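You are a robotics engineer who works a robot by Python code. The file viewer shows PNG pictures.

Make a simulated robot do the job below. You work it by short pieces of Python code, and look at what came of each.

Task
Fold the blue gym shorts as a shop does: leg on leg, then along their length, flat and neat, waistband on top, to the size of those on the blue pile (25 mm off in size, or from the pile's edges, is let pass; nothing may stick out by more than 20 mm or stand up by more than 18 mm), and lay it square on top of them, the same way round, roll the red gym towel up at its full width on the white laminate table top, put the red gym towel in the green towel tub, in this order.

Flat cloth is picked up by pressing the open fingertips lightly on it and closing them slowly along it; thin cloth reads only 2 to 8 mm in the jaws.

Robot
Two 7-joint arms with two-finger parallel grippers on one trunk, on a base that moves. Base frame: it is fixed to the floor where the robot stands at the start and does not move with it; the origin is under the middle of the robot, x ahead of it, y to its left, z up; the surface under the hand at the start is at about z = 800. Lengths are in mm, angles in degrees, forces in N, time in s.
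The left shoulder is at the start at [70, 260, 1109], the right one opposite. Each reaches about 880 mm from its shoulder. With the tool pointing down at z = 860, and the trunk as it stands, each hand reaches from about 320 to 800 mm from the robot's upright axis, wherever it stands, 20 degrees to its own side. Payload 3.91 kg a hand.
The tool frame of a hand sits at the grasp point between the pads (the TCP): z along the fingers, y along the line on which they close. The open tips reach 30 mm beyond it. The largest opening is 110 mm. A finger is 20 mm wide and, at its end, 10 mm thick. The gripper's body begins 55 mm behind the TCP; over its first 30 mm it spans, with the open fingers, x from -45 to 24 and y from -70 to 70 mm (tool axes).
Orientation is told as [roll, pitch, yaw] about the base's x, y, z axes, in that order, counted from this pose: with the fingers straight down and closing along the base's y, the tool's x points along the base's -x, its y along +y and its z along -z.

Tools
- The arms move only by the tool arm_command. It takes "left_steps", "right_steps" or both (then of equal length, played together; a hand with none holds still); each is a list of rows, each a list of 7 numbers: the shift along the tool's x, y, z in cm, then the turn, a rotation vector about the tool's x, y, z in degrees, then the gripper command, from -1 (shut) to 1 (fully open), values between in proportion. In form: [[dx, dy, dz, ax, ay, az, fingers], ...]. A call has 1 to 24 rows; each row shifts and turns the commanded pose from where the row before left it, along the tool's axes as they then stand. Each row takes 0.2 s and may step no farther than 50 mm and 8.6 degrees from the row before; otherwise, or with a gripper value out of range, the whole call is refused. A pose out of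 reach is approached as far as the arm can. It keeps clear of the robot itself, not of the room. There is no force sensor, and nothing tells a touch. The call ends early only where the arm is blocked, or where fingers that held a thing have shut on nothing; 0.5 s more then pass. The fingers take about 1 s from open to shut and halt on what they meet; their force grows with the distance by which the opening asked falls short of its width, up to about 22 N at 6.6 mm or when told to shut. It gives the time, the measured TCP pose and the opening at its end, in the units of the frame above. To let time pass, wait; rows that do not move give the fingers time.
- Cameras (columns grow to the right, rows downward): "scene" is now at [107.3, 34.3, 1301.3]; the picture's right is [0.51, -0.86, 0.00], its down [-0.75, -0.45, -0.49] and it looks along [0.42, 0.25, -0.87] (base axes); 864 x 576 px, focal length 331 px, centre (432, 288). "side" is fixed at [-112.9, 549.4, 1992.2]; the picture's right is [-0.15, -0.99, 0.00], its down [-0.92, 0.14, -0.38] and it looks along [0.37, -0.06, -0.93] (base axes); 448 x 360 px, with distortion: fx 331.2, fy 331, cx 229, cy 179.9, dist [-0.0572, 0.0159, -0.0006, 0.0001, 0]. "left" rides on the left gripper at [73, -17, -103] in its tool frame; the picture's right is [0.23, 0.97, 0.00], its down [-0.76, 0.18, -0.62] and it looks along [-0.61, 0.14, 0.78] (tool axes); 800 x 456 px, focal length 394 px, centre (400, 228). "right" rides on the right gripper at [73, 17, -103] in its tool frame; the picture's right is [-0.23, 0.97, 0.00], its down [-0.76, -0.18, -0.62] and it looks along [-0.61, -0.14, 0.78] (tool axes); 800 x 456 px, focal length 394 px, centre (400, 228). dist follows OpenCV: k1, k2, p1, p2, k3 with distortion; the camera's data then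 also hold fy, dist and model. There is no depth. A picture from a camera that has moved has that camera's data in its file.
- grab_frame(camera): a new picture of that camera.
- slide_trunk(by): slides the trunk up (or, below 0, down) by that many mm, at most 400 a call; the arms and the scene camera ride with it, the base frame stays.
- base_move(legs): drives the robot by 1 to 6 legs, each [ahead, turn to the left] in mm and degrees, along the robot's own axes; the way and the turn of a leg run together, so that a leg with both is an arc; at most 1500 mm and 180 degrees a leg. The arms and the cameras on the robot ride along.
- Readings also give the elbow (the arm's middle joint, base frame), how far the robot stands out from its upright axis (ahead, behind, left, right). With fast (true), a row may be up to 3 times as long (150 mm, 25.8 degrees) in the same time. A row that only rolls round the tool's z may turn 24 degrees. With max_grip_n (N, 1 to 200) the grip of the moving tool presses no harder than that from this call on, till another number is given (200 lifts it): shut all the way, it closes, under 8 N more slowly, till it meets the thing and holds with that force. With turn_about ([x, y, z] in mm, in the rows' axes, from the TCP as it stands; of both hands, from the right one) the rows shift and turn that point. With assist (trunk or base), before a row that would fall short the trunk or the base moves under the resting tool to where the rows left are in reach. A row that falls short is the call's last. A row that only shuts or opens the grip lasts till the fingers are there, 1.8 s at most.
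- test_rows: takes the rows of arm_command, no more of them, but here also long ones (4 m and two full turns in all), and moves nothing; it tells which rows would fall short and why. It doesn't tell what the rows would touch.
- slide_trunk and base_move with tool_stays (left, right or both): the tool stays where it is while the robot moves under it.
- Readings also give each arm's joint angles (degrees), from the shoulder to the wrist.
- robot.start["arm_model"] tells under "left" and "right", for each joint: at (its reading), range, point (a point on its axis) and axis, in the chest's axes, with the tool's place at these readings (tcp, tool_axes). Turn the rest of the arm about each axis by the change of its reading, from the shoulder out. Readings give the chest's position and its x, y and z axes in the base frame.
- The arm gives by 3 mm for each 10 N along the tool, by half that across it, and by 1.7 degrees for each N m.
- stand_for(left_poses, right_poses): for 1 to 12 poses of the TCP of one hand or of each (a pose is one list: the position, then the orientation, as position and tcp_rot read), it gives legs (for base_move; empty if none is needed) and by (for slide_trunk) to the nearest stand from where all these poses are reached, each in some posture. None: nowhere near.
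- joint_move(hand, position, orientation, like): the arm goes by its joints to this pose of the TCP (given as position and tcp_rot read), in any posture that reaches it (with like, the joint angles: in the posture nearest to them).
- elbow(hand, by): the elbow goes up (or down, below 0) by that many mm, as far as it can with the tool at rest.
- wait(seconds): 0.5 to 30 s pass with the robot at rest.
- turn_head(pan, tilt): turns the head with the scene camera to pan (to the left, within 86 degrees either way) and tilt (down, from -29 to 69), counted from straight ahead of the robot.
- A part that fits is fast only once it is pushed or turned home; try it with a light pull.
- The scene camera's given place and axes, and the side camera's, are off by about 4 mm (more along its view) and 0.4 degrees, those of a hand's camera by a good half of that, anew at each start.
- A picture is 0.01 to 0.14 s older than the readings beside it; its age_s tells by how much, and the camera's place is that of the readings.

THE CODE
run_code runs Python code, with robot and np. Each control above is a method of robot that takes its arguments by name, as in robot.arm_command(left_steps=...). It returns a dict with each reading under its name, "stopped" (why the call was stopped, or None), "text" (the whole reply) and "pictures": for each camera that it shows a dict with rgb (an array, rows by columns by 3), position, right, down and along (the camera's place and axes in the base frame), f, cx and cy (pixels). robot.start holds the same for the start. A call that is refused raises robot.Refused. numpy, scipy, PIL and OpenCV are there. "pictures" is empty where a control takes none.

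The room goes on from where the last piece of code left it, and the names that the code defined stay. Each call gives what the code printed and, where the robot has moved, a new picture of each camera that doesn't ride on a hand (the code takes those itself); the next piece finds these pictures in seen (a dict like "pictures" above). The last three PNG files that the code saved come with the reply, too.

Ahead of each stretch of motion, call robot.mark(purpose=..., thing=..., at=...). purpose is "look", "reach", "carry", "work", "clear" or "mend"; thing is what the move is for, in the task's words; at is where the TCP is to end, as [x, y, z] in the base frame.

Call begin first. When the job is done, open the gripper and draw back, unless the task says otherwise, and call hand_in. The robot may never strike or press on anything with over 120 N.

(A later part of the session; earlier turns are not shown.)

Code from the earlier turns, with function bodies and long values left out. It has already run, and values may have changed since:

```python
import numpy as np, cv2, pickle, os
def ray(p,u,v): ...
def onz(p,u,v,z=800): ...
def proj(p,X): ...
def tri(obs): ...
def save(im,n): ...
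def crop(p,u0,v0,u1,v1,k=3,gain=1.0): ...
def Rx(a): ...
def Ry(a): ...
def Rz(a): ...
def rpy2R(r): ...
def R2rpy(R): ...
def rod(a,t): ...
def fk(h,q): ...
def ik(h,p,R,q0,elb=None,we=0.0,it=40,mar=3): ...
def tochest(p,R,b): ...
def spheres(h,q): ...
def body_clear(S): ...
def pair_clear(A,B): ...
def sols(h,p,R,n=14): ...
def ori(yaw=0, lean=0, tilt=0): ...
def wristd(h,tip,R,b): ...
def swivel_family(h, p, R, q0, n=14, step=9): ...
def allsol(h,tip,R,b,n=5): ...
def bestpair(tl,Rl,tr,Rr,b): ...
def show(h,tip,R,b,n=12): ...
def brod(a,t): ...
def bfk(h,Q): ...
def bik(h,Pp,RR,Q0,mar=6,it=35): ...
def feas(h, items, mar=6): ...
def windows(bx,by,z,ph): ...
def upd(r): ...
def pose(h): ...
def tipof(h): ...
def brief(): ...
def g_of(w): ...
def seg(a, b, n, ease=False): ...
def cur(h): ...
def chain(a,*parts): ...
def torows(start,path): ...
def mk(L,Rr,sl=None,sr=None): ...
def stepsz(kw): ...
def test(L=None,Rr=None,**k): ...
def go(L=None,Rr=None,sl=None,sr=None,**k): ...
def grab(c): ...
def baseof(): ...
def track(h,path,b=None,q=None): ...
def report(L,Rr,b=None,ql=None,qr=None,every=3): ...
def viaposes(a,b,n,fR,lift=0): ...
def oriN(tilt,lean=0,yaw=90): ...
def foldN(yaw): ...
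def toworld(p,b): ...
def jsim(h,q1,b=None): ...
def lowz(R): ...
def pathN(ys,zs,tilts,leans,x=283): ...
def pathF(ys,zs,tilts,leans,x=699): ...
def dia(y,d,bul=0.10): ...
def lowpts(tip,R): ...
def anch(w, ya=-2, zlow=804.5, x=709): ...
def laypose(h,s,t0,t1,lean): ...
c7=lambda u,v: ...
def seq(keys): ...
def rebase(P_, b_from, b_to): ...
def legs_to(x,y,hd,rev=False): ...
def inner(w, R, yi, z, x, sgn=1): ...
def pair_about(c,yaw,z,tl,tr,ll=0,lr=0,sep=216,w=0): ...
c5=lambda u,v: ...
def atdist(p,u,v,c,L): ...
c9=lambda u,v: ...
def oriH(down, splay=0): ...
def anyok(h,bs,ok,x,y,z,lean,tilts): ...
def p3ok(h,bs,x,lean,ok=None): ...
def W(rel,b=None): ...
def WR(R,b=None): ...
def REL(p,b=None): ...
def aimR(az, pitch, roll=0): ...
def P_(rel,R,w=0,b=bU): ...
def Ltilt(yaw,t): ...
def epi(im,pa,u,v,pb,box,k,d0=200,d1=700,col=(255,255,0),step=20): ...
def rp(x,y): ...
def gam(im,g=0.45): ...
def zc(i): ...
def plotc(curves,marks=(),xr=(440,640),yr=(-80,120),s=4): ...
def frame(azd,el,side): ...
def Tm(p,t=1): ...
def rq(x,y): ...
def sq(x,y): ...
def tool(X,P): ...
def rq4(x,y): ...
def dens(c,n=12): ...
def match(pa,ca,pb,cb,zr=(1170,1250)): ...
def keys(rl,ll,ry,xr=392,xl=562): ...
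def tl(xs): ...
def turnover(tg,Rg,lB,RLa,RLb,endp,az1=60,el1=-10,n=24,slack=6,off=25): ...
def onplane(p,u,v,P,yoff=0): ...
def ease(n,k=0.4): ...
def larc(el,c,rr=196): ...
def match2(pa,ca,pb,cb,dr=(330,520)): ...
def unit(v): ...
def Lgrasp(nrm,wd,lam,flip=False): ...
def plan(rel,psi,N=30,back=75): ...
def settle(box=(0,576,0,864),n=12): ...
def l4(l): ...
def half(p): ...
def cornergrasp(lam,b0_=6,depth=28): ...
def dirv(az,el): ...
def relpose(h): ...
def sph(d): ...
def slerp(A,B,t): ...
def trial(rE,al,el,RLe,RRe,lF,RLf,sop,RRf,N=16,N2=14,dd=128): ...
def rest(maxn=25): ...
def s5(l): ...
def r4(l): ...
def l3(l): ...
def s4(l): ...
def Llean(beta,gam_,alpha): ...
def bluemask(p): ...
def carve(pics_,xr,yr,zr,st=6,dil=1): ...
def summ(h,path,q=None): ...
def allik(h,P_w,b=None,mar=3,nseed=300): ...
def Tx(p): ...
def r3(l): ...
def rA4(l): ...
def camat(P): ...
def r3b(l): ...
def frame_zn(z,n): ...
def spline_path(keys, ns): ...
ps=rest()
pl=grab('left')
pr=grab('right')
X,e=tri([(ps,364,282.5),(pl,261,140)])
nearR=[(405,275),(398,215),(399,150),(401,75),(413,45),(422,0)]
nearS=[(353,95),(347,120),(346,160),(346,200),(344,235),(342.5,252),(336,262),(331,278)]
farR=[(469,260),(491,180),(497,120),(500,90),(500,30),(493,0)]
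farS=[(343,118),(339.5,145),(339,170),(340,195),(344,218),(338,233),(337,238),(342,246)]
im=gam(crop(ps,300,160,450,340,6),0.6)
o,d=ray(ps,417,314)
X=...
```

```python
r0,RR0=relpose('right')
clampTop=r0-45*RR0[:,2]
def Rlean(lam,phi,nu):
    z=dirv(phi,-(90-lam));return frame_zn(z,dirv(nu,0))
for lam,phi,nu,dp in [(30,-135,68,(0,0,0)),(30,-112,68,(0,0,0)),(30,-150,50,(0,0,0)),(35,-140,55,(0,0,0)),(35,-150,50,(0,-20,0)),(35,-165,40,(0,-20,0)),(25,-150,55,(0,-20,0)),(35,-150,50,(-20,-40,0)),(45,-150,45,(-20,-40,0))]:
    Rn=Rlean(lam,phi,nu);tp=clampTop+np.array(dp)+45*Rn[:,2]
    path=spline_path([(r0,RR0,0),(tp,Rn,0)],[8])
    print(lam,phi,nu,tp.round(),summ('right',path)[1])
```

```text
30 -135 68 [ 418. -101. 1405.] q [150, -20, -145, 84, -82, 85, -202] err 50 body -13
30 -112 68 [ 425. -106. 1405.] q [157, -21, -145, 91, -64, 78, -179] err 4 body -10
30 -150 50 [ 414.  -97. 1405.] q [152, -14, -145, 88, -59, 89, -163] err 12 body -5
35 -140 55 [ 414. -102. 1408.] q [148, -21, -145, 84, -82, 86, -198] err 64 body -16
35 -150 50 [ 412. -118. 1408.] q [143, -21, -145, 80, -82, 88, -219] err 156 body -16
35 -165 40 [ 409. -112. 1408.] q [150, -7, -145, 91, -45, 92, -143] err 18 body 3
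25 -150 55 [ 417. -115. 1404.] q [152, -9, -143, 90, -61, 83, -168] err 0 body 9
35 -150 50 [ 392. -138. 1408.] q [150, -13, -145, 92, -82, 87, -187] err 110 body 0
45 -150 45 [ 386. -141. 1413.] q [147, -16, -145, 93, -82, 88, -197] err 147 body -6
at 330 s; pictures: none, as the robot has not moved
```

```python
for lam,phi,nu,dp in [(30,-160,40,(0,-30,-10)),(30,-160,40,(0,-70,-10)),(30,-160,40,(-30,-70,-10)),(35,-165,35,(0,-70,-10)),(35,-170,30,(0,-50,-10)),(35,-170,30,(-30,-70,-10)),(35,180,25,(-30,-70,-10)),(40,180,20,(-30,-70,-10)),(40,180,20,(0,-40,-10))]:
    Rn=Rlean(lam,phi,nu);tp=clampTop+np.array(dp)+45*Rn[:,2]
    path=spline_path([(r0,RR0,0),(tp,Rn,0)],[8])
    print(lam,phi,nu,tp.round(),summ('right',path)[1])
```

```text
30 -160 40 [ 413. -123. 1395.] q [147, -11, -145, 86, -76, 88, -170] err 0 body 6
30 -160 40 [ 413. -163. 1395.] q [146, -6, -145, 89, -82, 84, -177] err 10 body 16
30 -160 40 [ 383. -163. 1395.] q [150, 0, -139, 99, -70, 81, -158] err 0 body 29
35 -165 35 [ 409. -162. 1398.] q [145, -5, -145, 90, -82, 86, -173] err 110 body 14
35 -170 30 [ 408. -140. 1398.] q [147, -4, -145, 91, -62, 90, -150] err 13 body 12
35 -170 30 [ 378. -160. 1398.] q [148, 0, -142, 96, -71, 88, -155] err 0 body 28
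35 180 25 [ 378. -155. 1398.] q [146, 7, -136, 98, -66, 85, -142] err 0 body 29
40 180 20 [ 375. -155. 1400.] q [147, 2, -143, 96, -65, 92, -144] err 0 body 27
40 180 20 [ 405. -125. 1400.] q [146, 0, -145, 91, -44, 94, -125] err 7 body 15
at 330 s; pictures: none, as the robot has not moved
```

```python
l0,RL0=relpose('left')
for (lam,phi,nu,dp),(az,pt,lt) in [((35,-170,30,(-30,-70,-10)),(-145,-20,(535,-70,1280))),((35,-165,35,(-40,-60,-10)),(-140,-20,(520,-55,1280))),((32,-162,40,(-35,-60,-10)),(-135,-20,(515,-45,1280))),((32,-162,40,(-35,-60,-10)),(-135,-10,(515,-45,1270)))]:
    Rn=Rlean(lam,phi,nu);tp=clampTop+np.array(dp)+45*Rn[:,2]
    Rp=spline_path([(r0,RR0,0),(tp,Rn,0)],[10])
    Lp=spline_path([(l0,RL0,60),(np.array(lt,float),aimR(az,pt),80)],[10])
    print(lam,phi,nu,tp.round());report(Lp,Rp,every=5)
```

```text
35 -170 30 [ 378. -160. 1398.]
0 [91, 37, -102, 94, -18, 55, 65] 0 [155, -1, -132, 100, -52, 66, -155] 0 pair 202 body 116 29
5 [96, 16, -107, 69, -24, 77, 56] 0 [150, -1, -135, 96, -67, 78, -156] 0 pair 175 body 81 28
9 [95, -4, -117, 38, -8, 101, 64] 0 [148, -1, -142, 96, -75, 87, -158] 0 pair 152 body 46 28
35 -165 35 [ 369. -152. 1398.]
0 [91, 38, -102, 95, -18, 55, 65] 0 [155, -1, -132, 100, -52, 66, -155] 0 pair 202 body 117 28
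5 [95, 21, -104, 75, -25, 71, 57] 0 [151, -1, -134, 97, -66, 77, -157] 0 pair 175 body 88 27
9 [98, 5, -113, 55, -20, 89, 56] 0 [149, -2, -140, 98, -70, 87, -157] 0 pair 151 body 60 26
32 -162 40 [ 376. -153. 1396.]
0 [90, 38, -102, 95, -17, 54, 66] 0 [155, -1, -132, 100, -52, 65, -155] 0 pair 203 body 117 29
5 [94, 24, -102, 80, -25, 67, 59] 0 [151, 0, -133, 98, -66, 75, -158] 0 pair 178 body 94 28
9 [98, 11, -109, 64, -25, 80, 56] 0 [150, -1, -139, 98, -70, 83, -159] 0 pair 154 body 70 28
32 -162 40 [ 376. -153. 1396.]
0 [90, 38, -101, 95, -17, 54, 66] 0 [155, -1, -132, 100, -52, 65, -155] 0 pair 204 body 117 29
5 [89, 24, -100, 78, -22, 69, 60] 0 [151, 0, -133, 98, -66, 75, -158] 0 pair 187 body 94 28
9 [90, 11, -104, 60, -19, 85, 59] 0 [150, -1, -139, 98, -70, 83, -159] 0 pair 169 body 72 28
at 330 s; pictures: none, as the robot has not moved
```

```python
Rn=Rlean(32,-162,40);tp=clampTop+np.array((-35,-60,-10))+45*Rn[:,2]
def smooth(a,b,n,k=0.6):
    return [P_(a[0]*(1-t)+b[0]*t,slerp(a[1],b[1],t),a[2]*(1-t)+b[2]*t) for t in ease(n,k)]
Rp=smooth((r0,RR0,0),(tp,Rn,0),10);Lp=smooth((l0,RL0,60),(np.array((505,-45,1280.)),aimR(-133,-18),80),10)
test(Lp,Rp)
robot.mark(purpose='reach',thing='blue gym shorts',at=[float(v) for v in (Lp[-1][0]-30*Lp[-1][1][:,2])])
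r=go(Lp,Rp)
ps=rest(); pl=grab('left'); pr=grab('right'); pd=grab('side')
save(gam(crop(ps,300,40,620,400,4),0.7),'a.png')
save(np.vstack([gam(pl['rgb'],0.6),gam(pr['rgb'],0.6)]),'b.png')
```

```text
left_steps 10 max mm 15.2 max deg 2.7
right_steps 10 max mm 9.5 max deg 4.4
every row is in reach
left tip - aim [0.4 0.8 0.2]
right tip - aim [ 1.  -0.3 -0. ]
t 332.8 stopped None base [3.4, -404.4, 27.6] chest z 1399.0
  left tip [ 472.2 -209.5 1280.2] rot [0.8, -72.3, -106.1] w 79.0 q [96.0, 14.3, -106.8, 69.2, -18.6, 76.1, 61.9]
  right tip [ 408.5 -365.6 1396.2] rot [-29.3, 12.7, -22.2] w 3.5 q [152.9, -2.2, -143.9, 100.1, -54.1, 84.6, -148.9]
rest 10 0
at 339 s; pictures: scene, side, a.png, b.png
```

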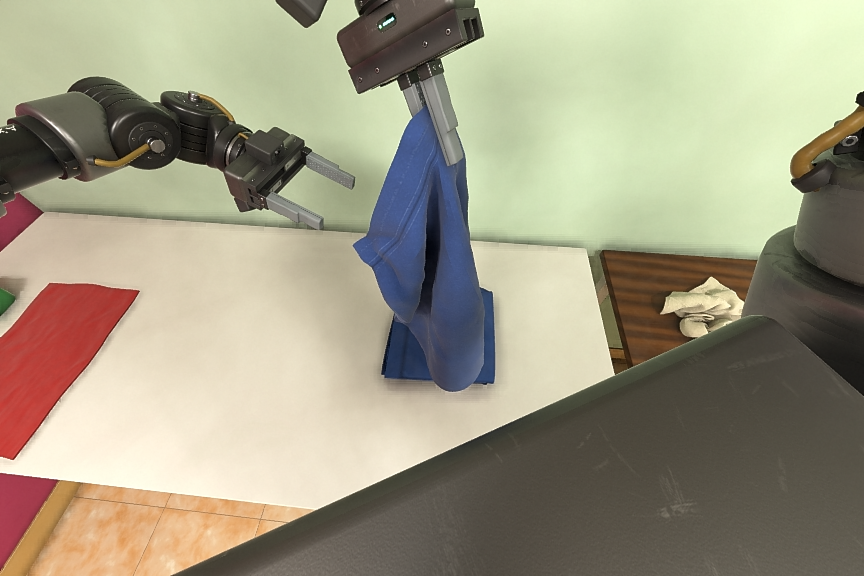

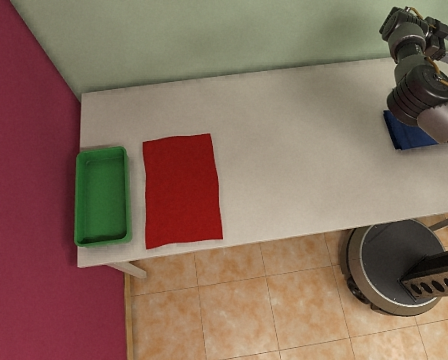

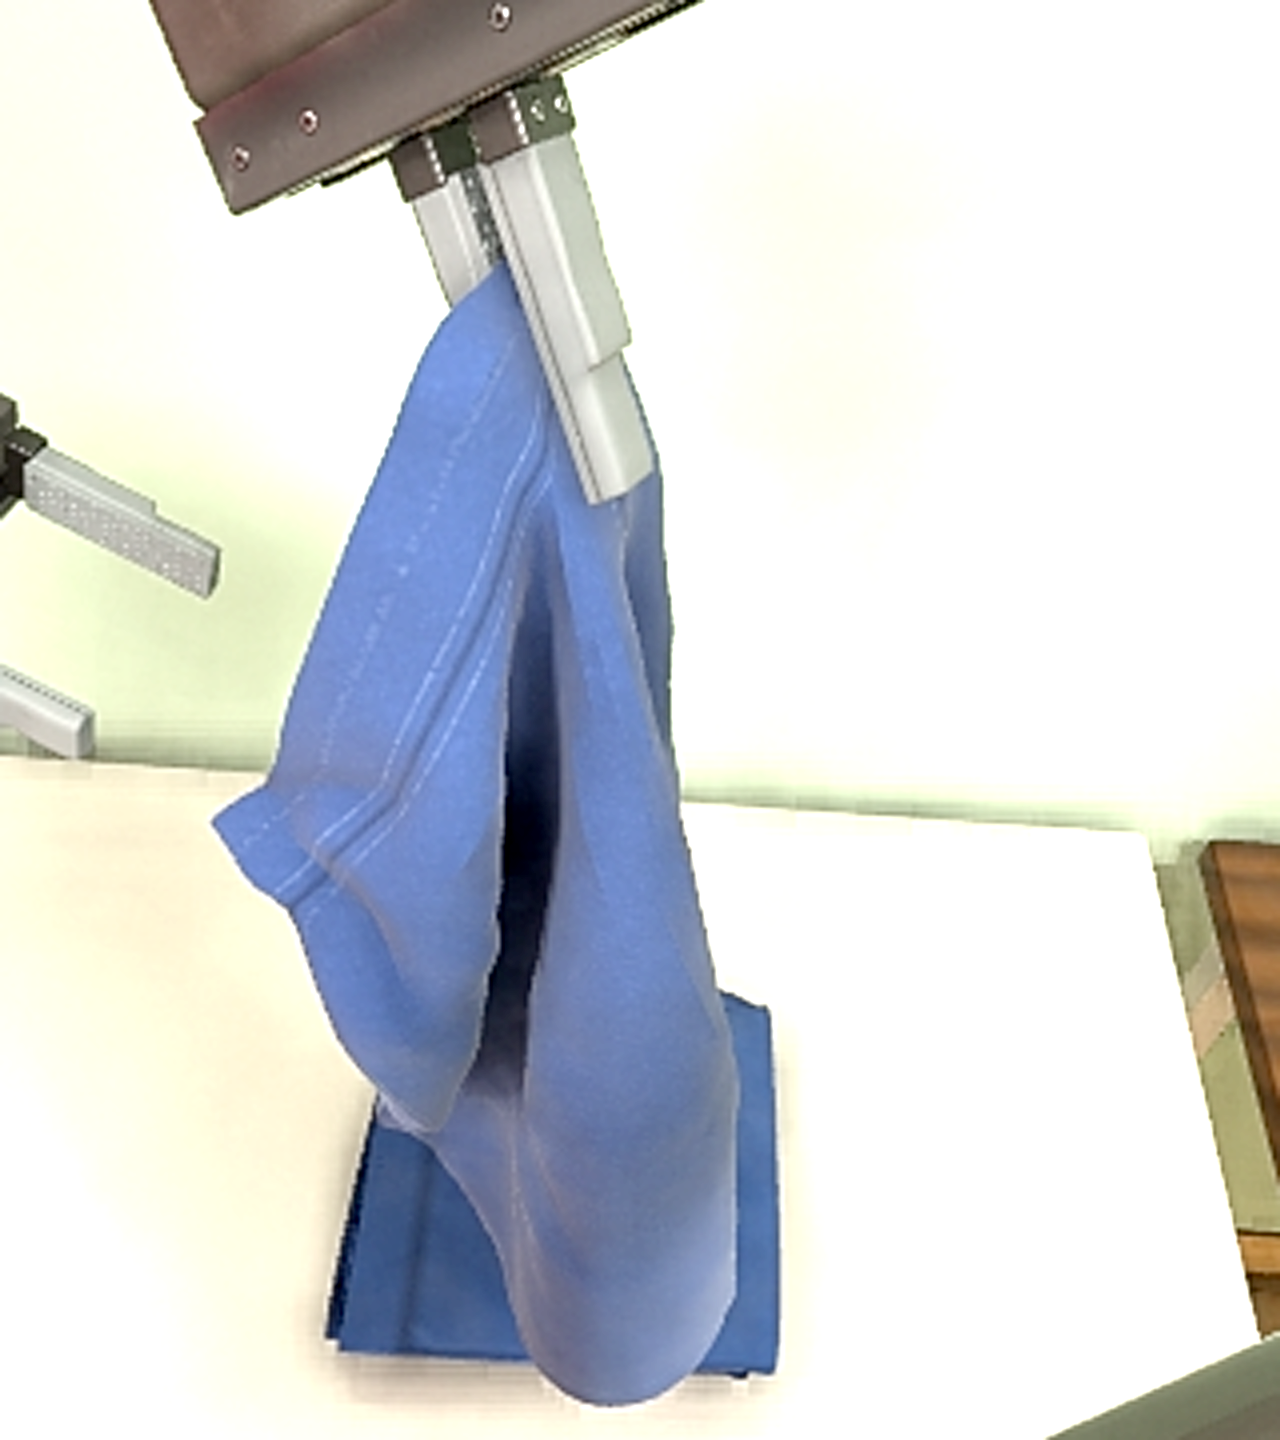

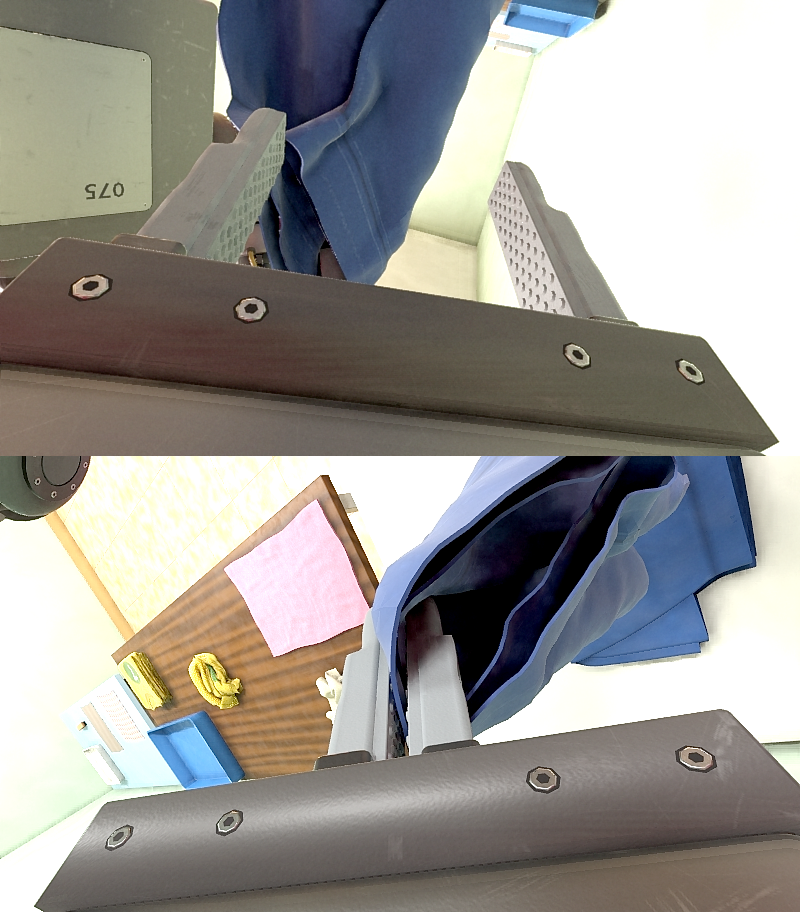

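```python
save(gam(crop(pl,190,0,480,300,4),0.5),'a.png')
save(gam(crop(pr,360,0,720,300,4),0.5),'b.png')
im=gam(crop(pl,190,0,480,300,4),0.5)
epi(im,ps,353.3,245.5,pl,(190,0),4,330,520); epi(im,ps,372.5,266.5,pl,(190,0),4,330,520,col=(0,255,0)); epi(im,ps,367,236,pl,(190,0),4,330,520,col=(255,0,0))
epi(im,pr,687,20,pl,(190,0),4,200,400,col=(255,0,255))
save(im,'c.png')
```

```text
at 339 s; pictures: a.png, b.png, c.png
```

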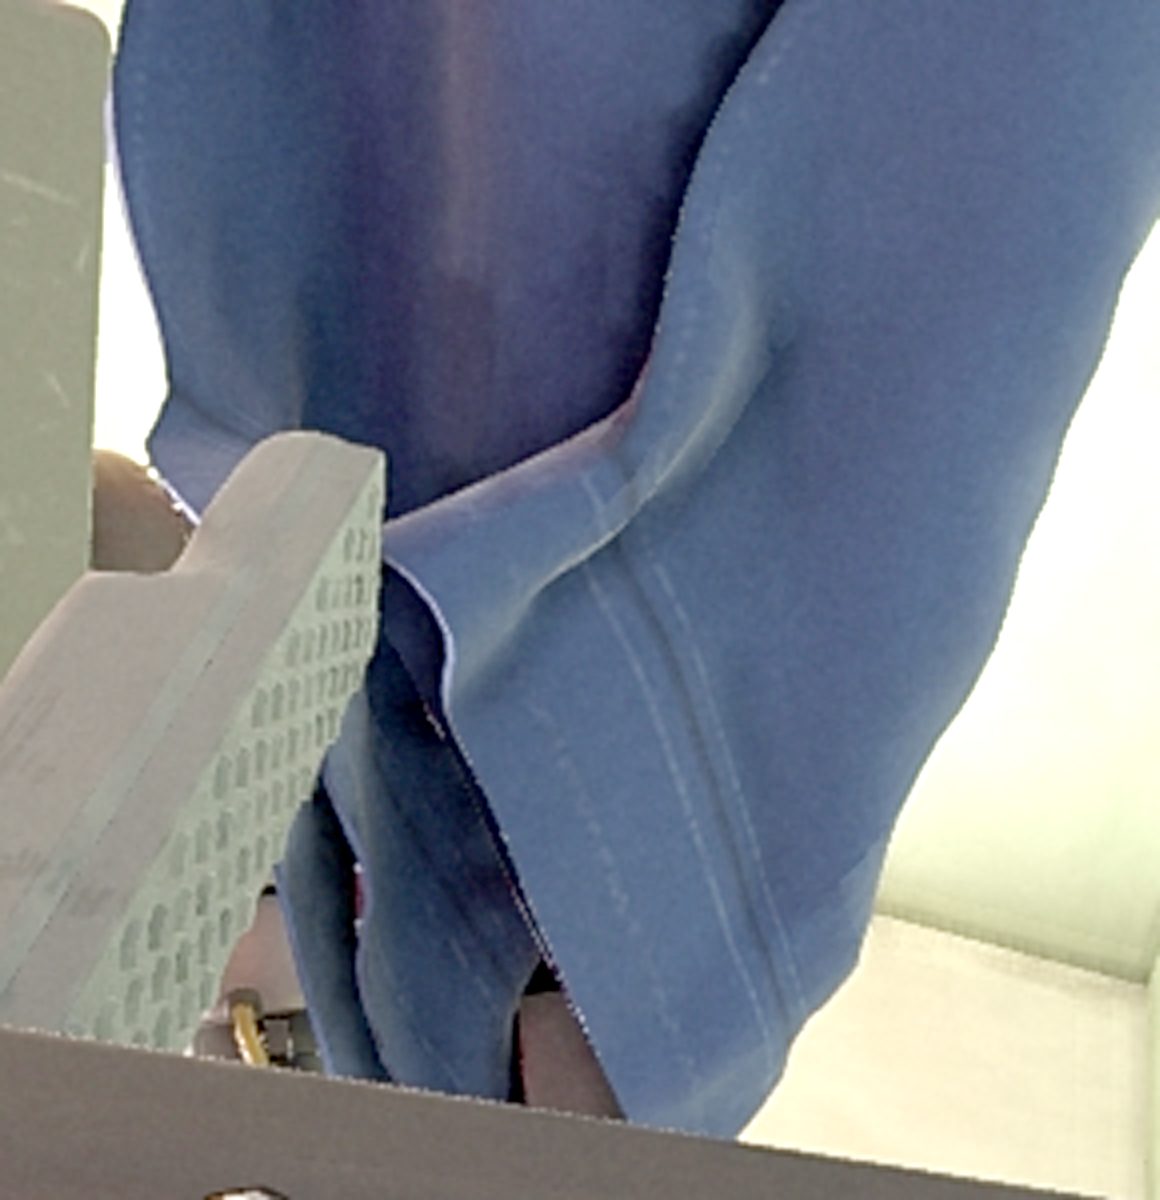

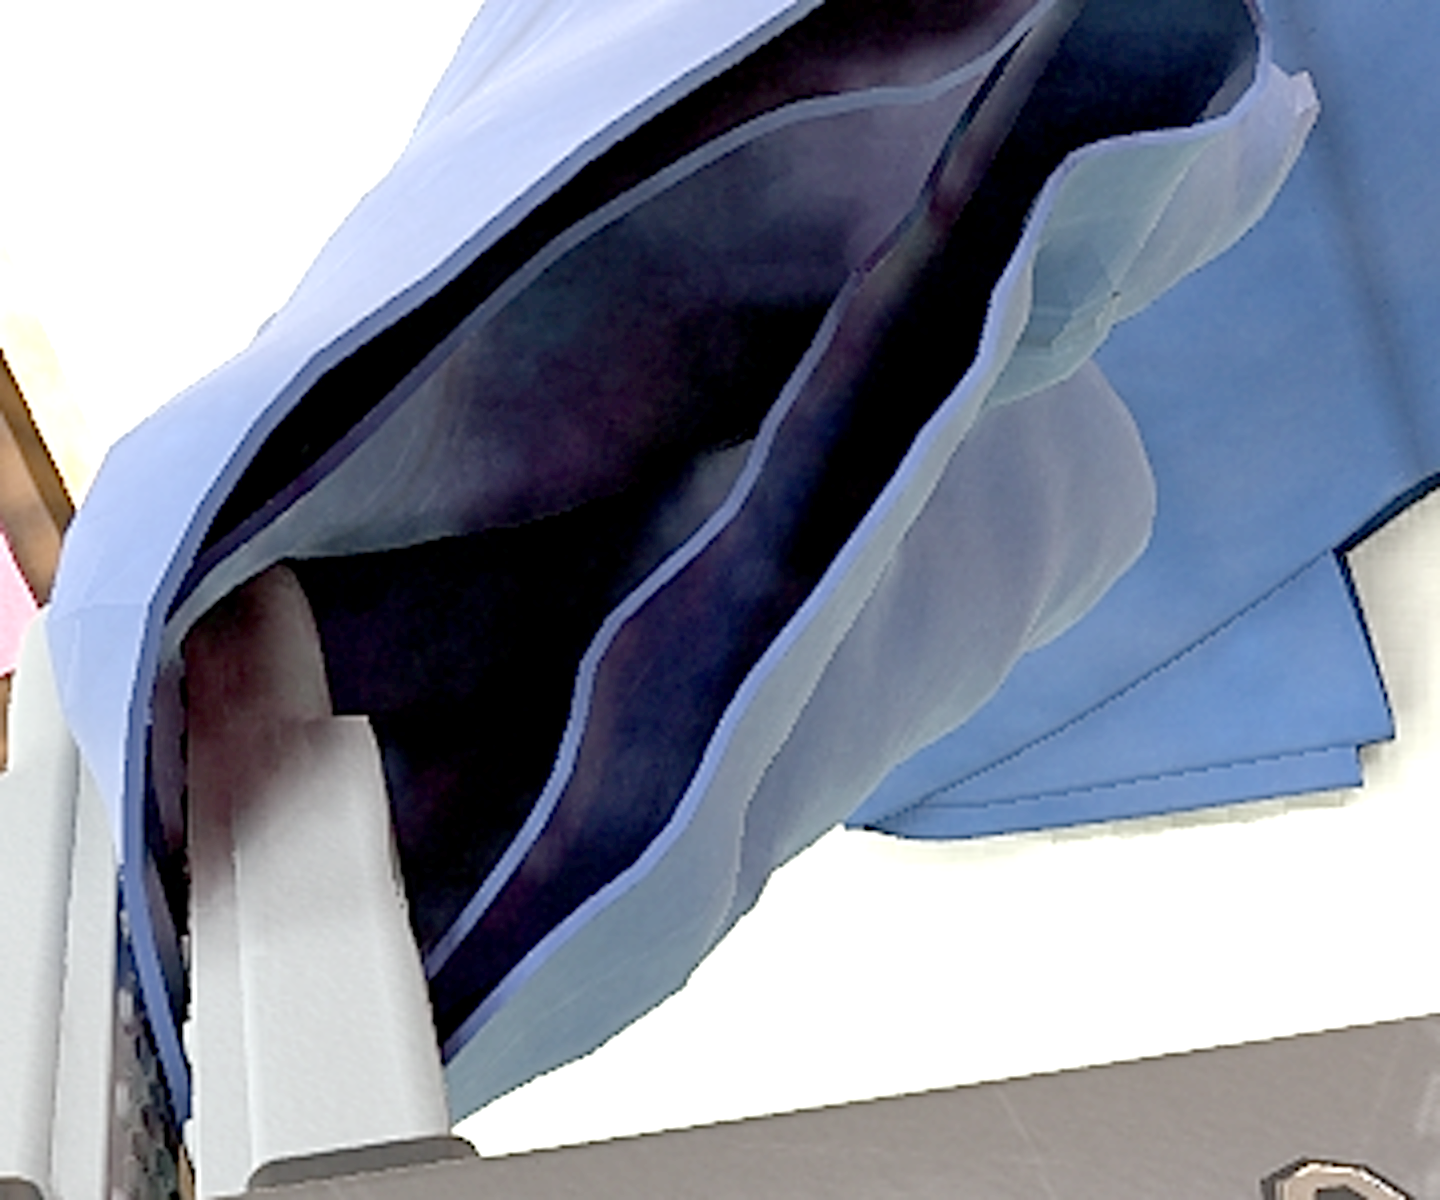

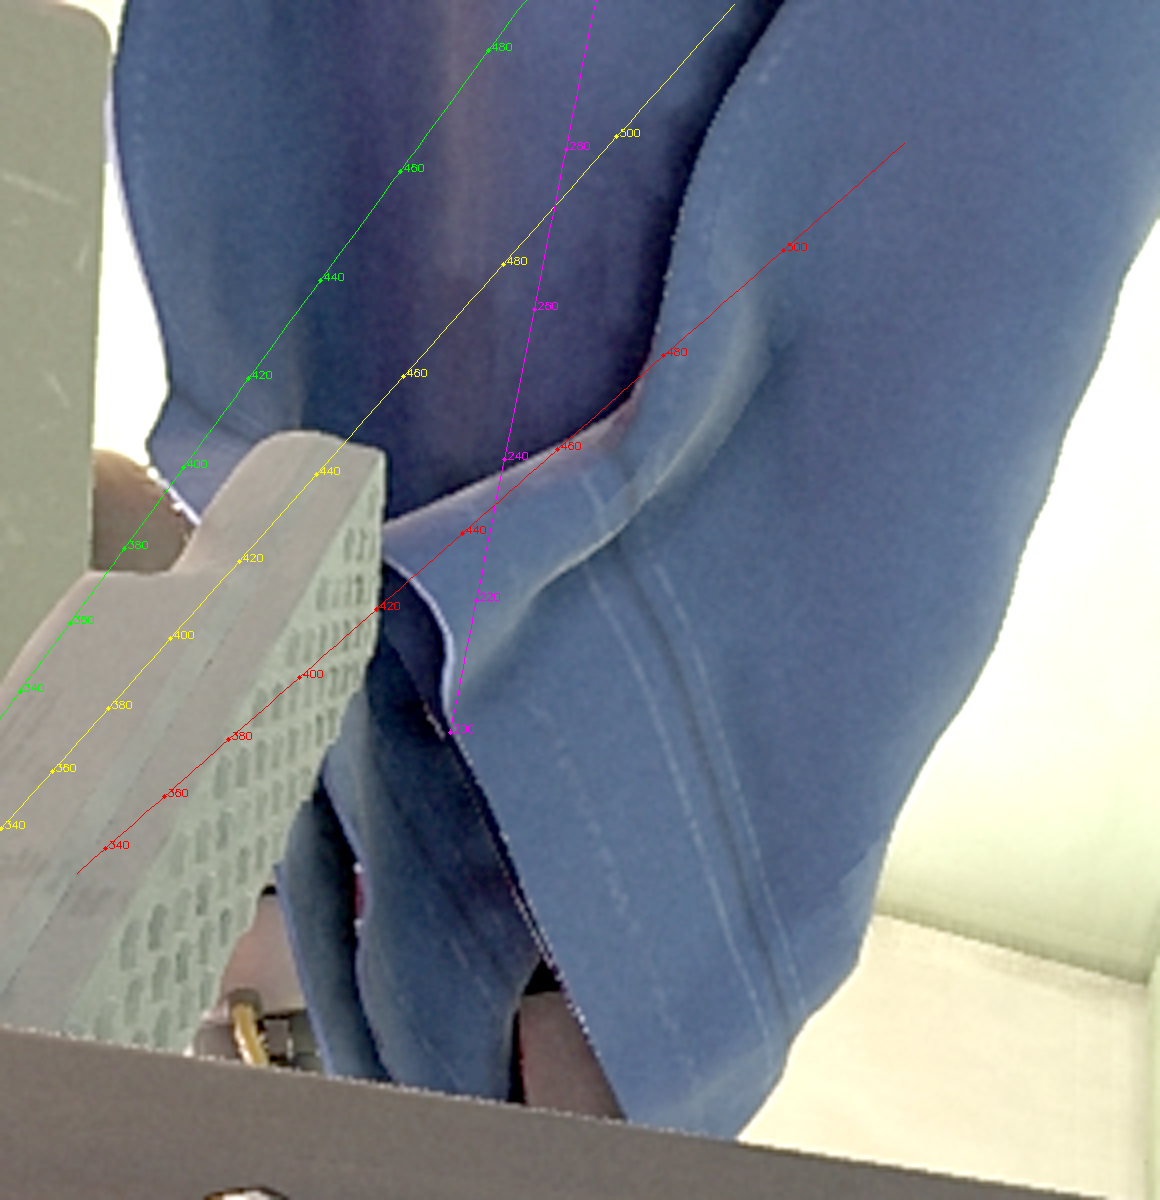

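```python
def c4(x,y,u0=0,v0=0,k=4): return (u0+x/k,v0+y/k)
farR=[c4(*p,360) for p in [(560,940),(670,830),(760,660),(920,430),(985,350),(1000,290),(1070,152),(1150,135),(1230,112),(1265,50),(1255,5)]]
farL=[c4(*p,190) for p in [(630,1120),(570,1000),(500,845),(445,730),(443,700),(450,660),(432,605),(410,575),(384,556)]]
for (X,d),q in zip(match2(pr,farR,pl,farL,dr=(60,330)),farR): print('far edge',np.round(q),REL(X).round(),round(d,1))
o,d=ray(ps,372.5,266.5);nb=REL(o+d*393);print('near bottom',nb.round())
o,d=ray(ps,353.3,245.5)
for dd in (400,410,420,430): X=REL(o+d*dd);print('near top',dd,X.round(),np.linalg.norm(X-nb).round())
o,d=ray(ps,367,236)
for dd in (400,410,420): X=REL(o+d*dd);print('near kink',dd,X.round())
nearR=[c4(*p,360) for p in [(150,600),(220,480),(320,350),(440,265),(600,140),(790,10)]]
nearS=[(426,106),(411,120),(400,140),(385,180),(372,215),(367,236)]
for X,d in match2(pr,nearR,ps,nearS,dr=(60,330)): print('near edge',REL(X).round(),round(d,1))
o,d=ray(pl,*c4(625,420,190))
for dd in (220,230,240,250,260): X=REL(o+d*dd);print('far bottom',dd,X.round())
o,d=ray(pl,*c4(380,540,190))
for dd in (200,210,220,230,240): X=REL(o+d*dd);print('far top',dd,X.round())
```

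```text
far edge [500. 235.] [ 421. -138. 1408.] 13.1
far edge [528. 208.] [ 421. -129. 1400.] 4.6
far edge [550. 165.] [ 417. -119. 1387.] 0.3
far edge [590. 108.] [ 414. -104. 1363.] 0.3
far edge [606.  88.] [ 414.  -98. 1354.] 1.0
far edge [610.  72.] [ 411.  -95. 1346.] 1.0
far edge [628.  38.] [ 407.  -86. 1330.] 0.2
far edge [648.  34.] [ 412.  -81. 1327.] 0.5
far edge [668.  28.] [ 416.  -76. 1323.] 0.1
far edge [676.  12.] [ 414.  -72. 1306.] 0.3
far edge [674.   1.] [ 411.  -70. 1299.] 0.1
near bottom [ 367.  -55. 1296.]
near top 400 [ 394.  -41. 1310.] 33.0
near top 410 [ 401.  -42. 1303.] 37.0
near top 420 [ 408.  -42. 1296.] 43.0
near top 430 [ 415.  -42. 1289.] 50.0
near kink 400 [ 398.  -60. 1315.]
near kink 410 [ 405.  -61. 1308.]
near kink 420 [ 412.  -61. 1301.]
near edge [ 387. -116. 1444.] 0.1
near edge [ 385. -111. 1438.] 0.3
near edge [ 383. -105. 1430.] 0.5
near edge [ 384. -100. 1420.] 0.2
near edge [ 385.  -93. 1405.] 0.5
near edge [ 386.  -84. 1385.] 0.4
far bottom 220 [ 438.  -77. 1268.]
far bottom 230 [ 431.  -84. 1269.]
far bottom 240 [ 424.  -91. 1270.]
far bottom 250 [ 417.  -98. 1271.]
far bottom 260 [ 410. -105. 1272.]
far top 200 [ 437.  -42. 1286.]
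far top 210 [ 429.  -47. 1288.]
far top 220 [ 421.  -53. 1289.]
far top 230 [ 413.  -59. 1291.]
far top 240 [ 406.  -65. 1293.]
at 339 s; pictures: none, as the robot has not moved
```

```python
l0,RL0=relpose('left')
RG=aimR(-108,-22);G=np.array((402,-68,1322.));tipT=G+40*RG[:,2]
pre=tipT-85*RG[:,2];print(pre.round(),tipT.round())
Lp=spline_path([(l0,RL0,80),(np.array((462,-8,1312.)),slerp(RL0,RG,0.6),100),(pre,RG,100)],[4,4])
report(Lp+[P_(tipT,RG,100)],None,every=4)
test(Lp,None)
r=go(Lp,None)
ps=rest(); pl=grab('left'); pr=grab('right')
save(gam(crop(ps,250,80,520,340,4),0.7),'a.png')
save(np.vstack([gam(pl['rgb'],0.5),gam(pr['rgb'],0.6)]),'b.png')
```

```text
[ 415.  -28. 1339.] [ 391. -103. 1307.]
0 [96, 20, -104, 78, -21, 69, 64] 0 [153, -2, -144, 100, -54, 85, -149]  pair 150 body 87 27
4 [95, 34, -92, 103, -25, 45, 75] 0 [153, -2, -144, 100, -54, 85, -149]  pair 133 body 110 27
8 [91, 25, -87, 116, -25, 17, 85] 0 [153, -2, -144, 100, -54, 85, -149]  pair 74 body 96 27
left_steps 8 max mm 21.8 max deg 3.8
every row is in reach
left tip - aim [0.2 0.2 0.1]
t 340.8 stopped None base [3.4, -404.4, 27.6] chest z 1398.2
  left tip [ 384.4 -237.1 1339. ] rot [-0.2, -68.0, -80.2] w 99.7 q [99.4, 36.4, -93.3, 116.0, -19.6, 29.3, 86.8]
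  right tip [ 408.3 -364.9 1396.3] rot [-29.2, 12.7, -22.1] w 3.5 q [153.0, -2.3, -144.0, 100.1, -54.1, 84.8, -149.1]
rest 4 0
at 343 s; pictures: scene, side, a.png, b.png
```

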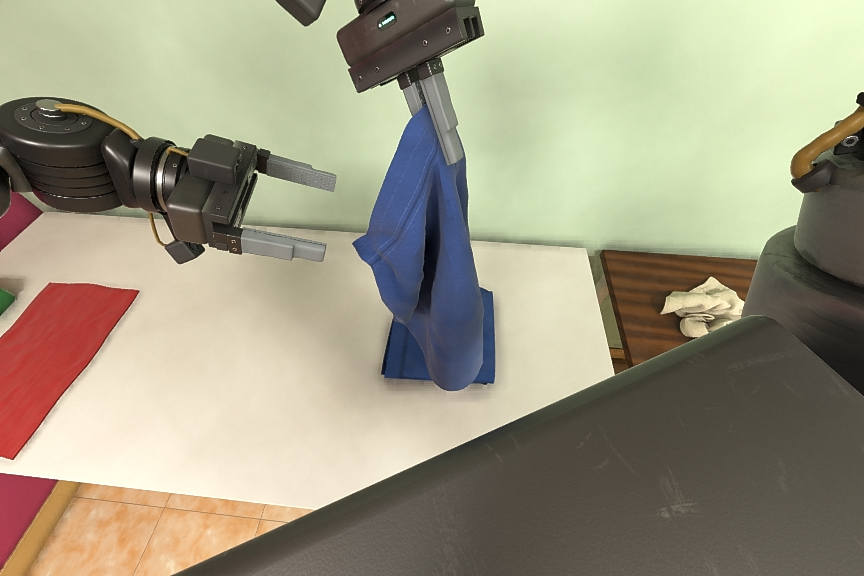

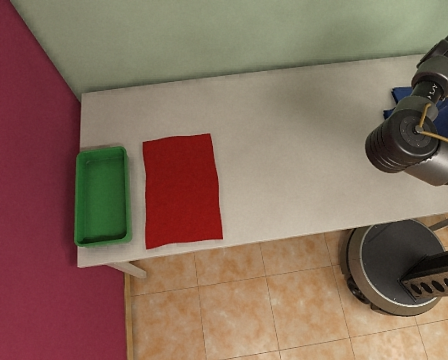

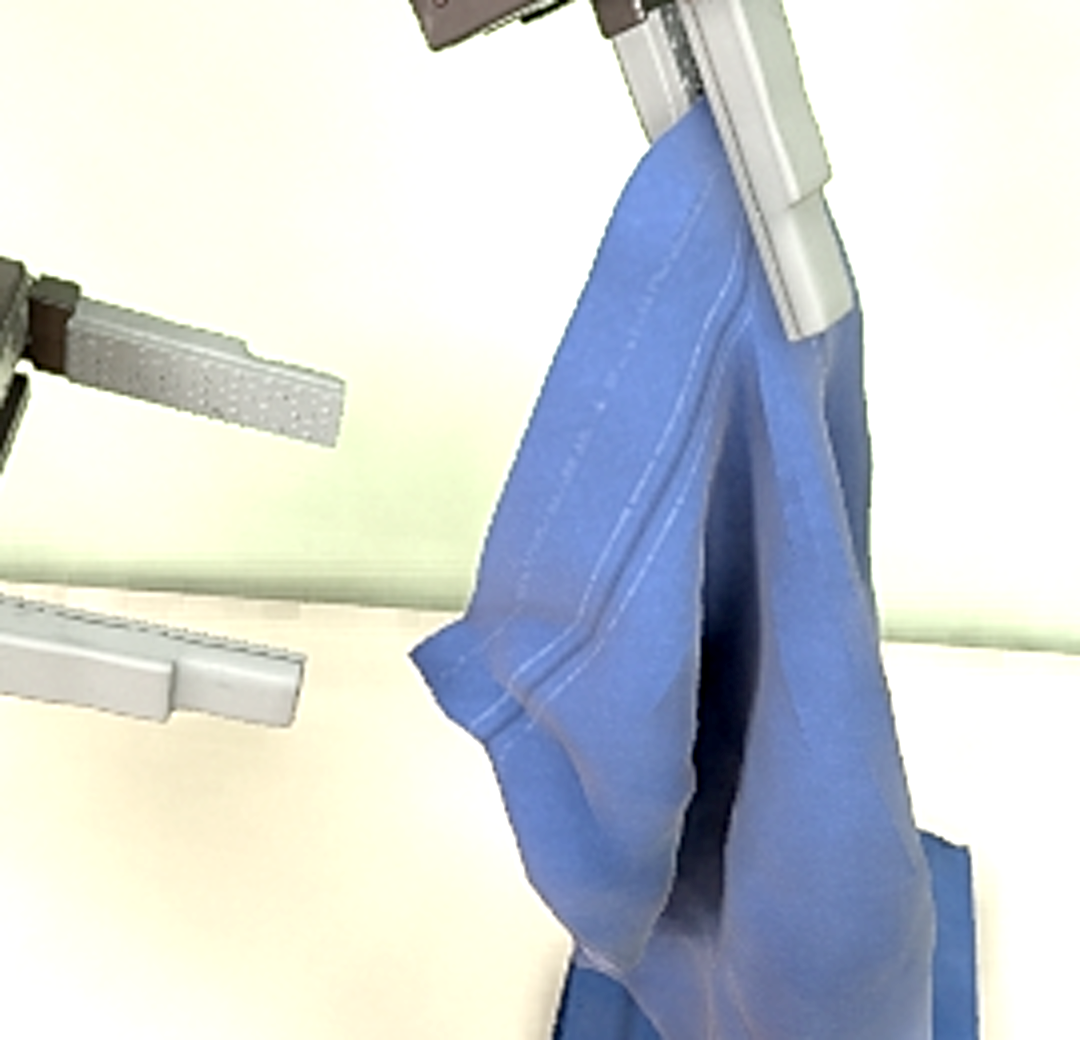

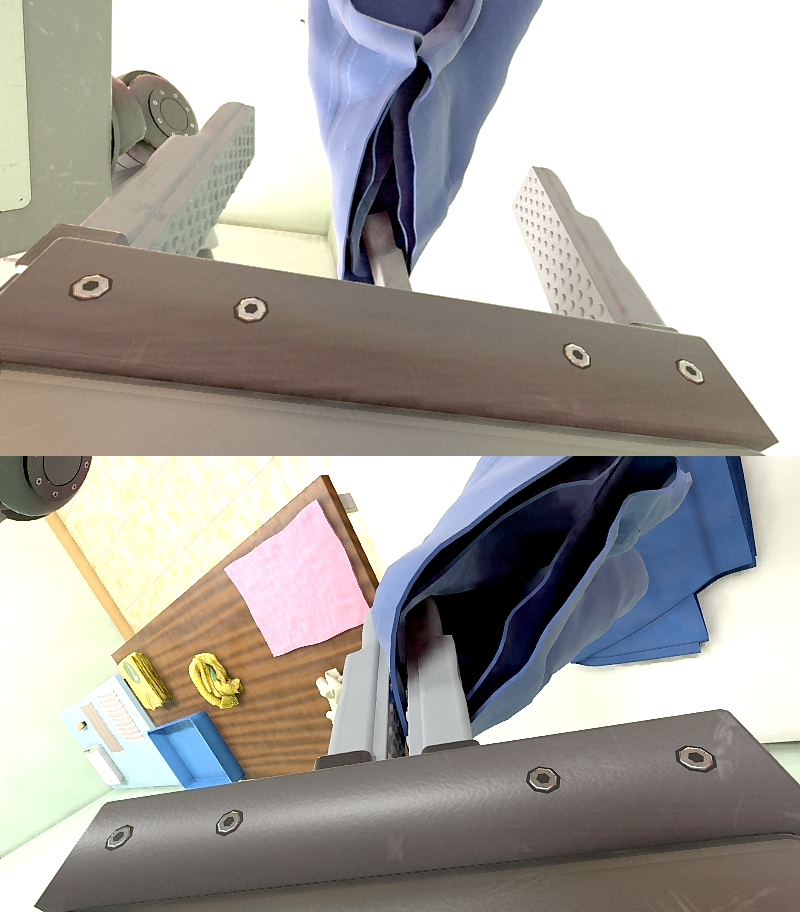

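```python
def drawf(im,p,Pw,box,k,w=None,col=(255,255,0),L=60):
    tip,R,w0=Pw;w=w0 if w is None else w
    for s in(-1,1):
        pts=[tip+R@np.array([x,s*w/2,z]) for x,z in[(-10,-L),(-10,0),(10,0),(10,-L)]]
        uv=((proj(p,np.array(pts))-box)*k).astype(np.int32);cv2.polylines(im,[uv],False,col,1)
    return im
PT=P_(tipT,RG,90)
im=gam(crop(pl,270,0,570,300,4),0.5);drawf(im,pl,PT,(270,0),4);drawf(im,pl,PT,(270,0),4,w=4,col=(0,255,0))
epi(im,ps,353.3,243.3,pl,(270,0),4,380,440,col=(255,0,0),step=10);epi(im,ps,371.5,265,pl,(270,0),4,360,440,col=(255,0,255),step=10);epi(im,ps,367,235,pl,(270,0),4,380,440,col=(0,255,255),step=10)
save(im,'a.png')
im=gam(crop(ps,320,160,480,340,6),0.7);drawf(im,ps,PT,(320,160),6);drawf(im,ps,PT,(320,160),6,w=4,col=(0,255,0));save(im,'b.png')
```

```text
at 343 s; pictures: a.png, b.png
```

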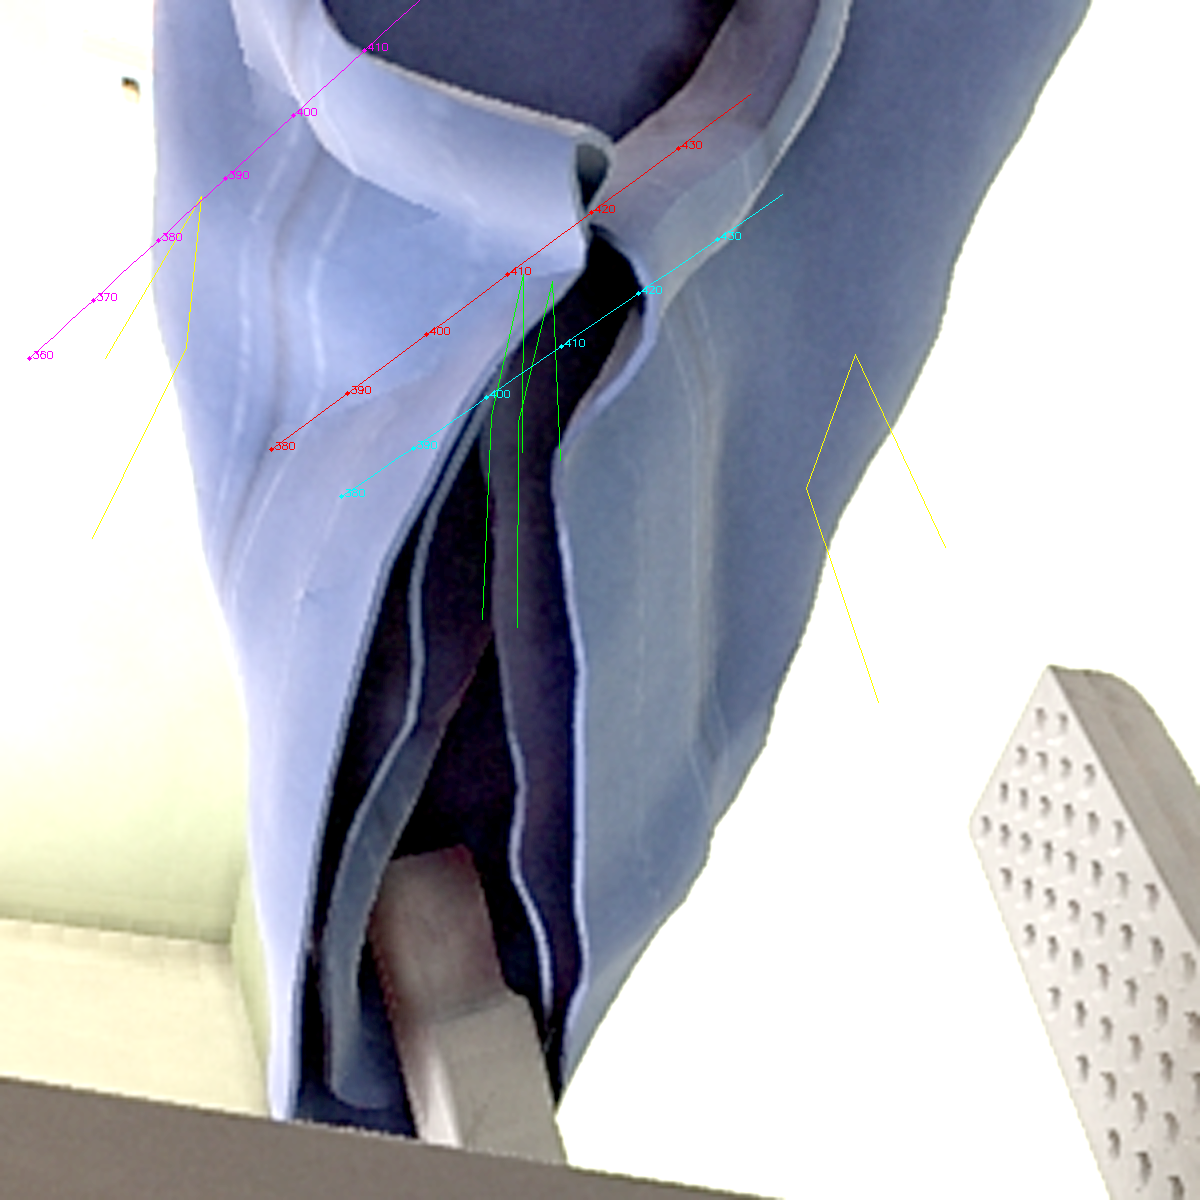

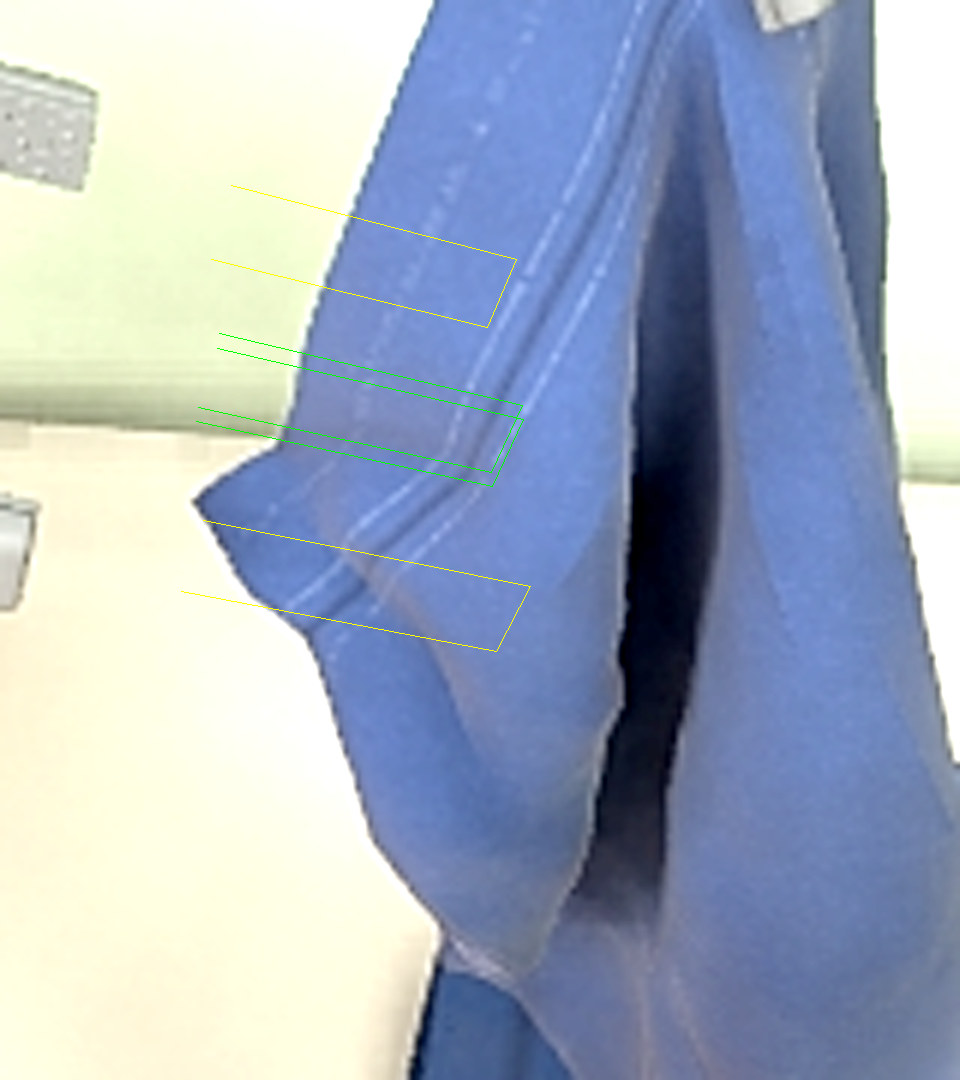

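```python
tipT2=tipT+9*RG[:,0]+3*RG[:,2]+1*RG[:,1]
l0,RL0=relpose('left')
Lp=smooth((l0,RL0,100),(tipT2,RG,100),6,0.5)+[P_(tipT2,RG,w) for w in (88,76,64,54,44,36,28,24)]
test(Lp,None)
robot.mark(purpose='reach',thing='blue gym shorts',at=[float(v) for v in (Lp[-1][0]-30*Lp[-1][1][:,2])])
r=go(Lp,None)
ps=rest(); pl=grab('left'); pr=grab('right')
save(gam(crop(ps,280,80,520,360,4),0.7),'a.png')
save(np.vstack([gam(pl['rgb'],0.5),gam(pr['rgb'],0.6)]),'b.png')
save(gam(crop(pl,270,0,570,300,4),0.5),'c.png')
```

```text
left_steps 14 max mm 18.0 max deg 0.0
every row is in reach
left tip - aim [-0.7  0.3 -0.2]
t 347.1 stopped None base [3.4, -404.4, 27.6] chest z 1398.8
  left tip [ 397.5 -313.9 1297.3] rot [0.7, -68.1, -81.2] w 22.1 q [94.9, 25.6, -95.2, 116.0, -17.4, 17.3, 85.5]
  right tip [ 408.2 -365.  1396.4] rot [-29.2, 12.7, -22.1] w 3.5 q [152.9, -2.2, -143.9, 100.1, -54.1, 84.7, -149.0]
rest 3 0
at 349 s; pictures: scene, side, a.png, b.png, c.png
```

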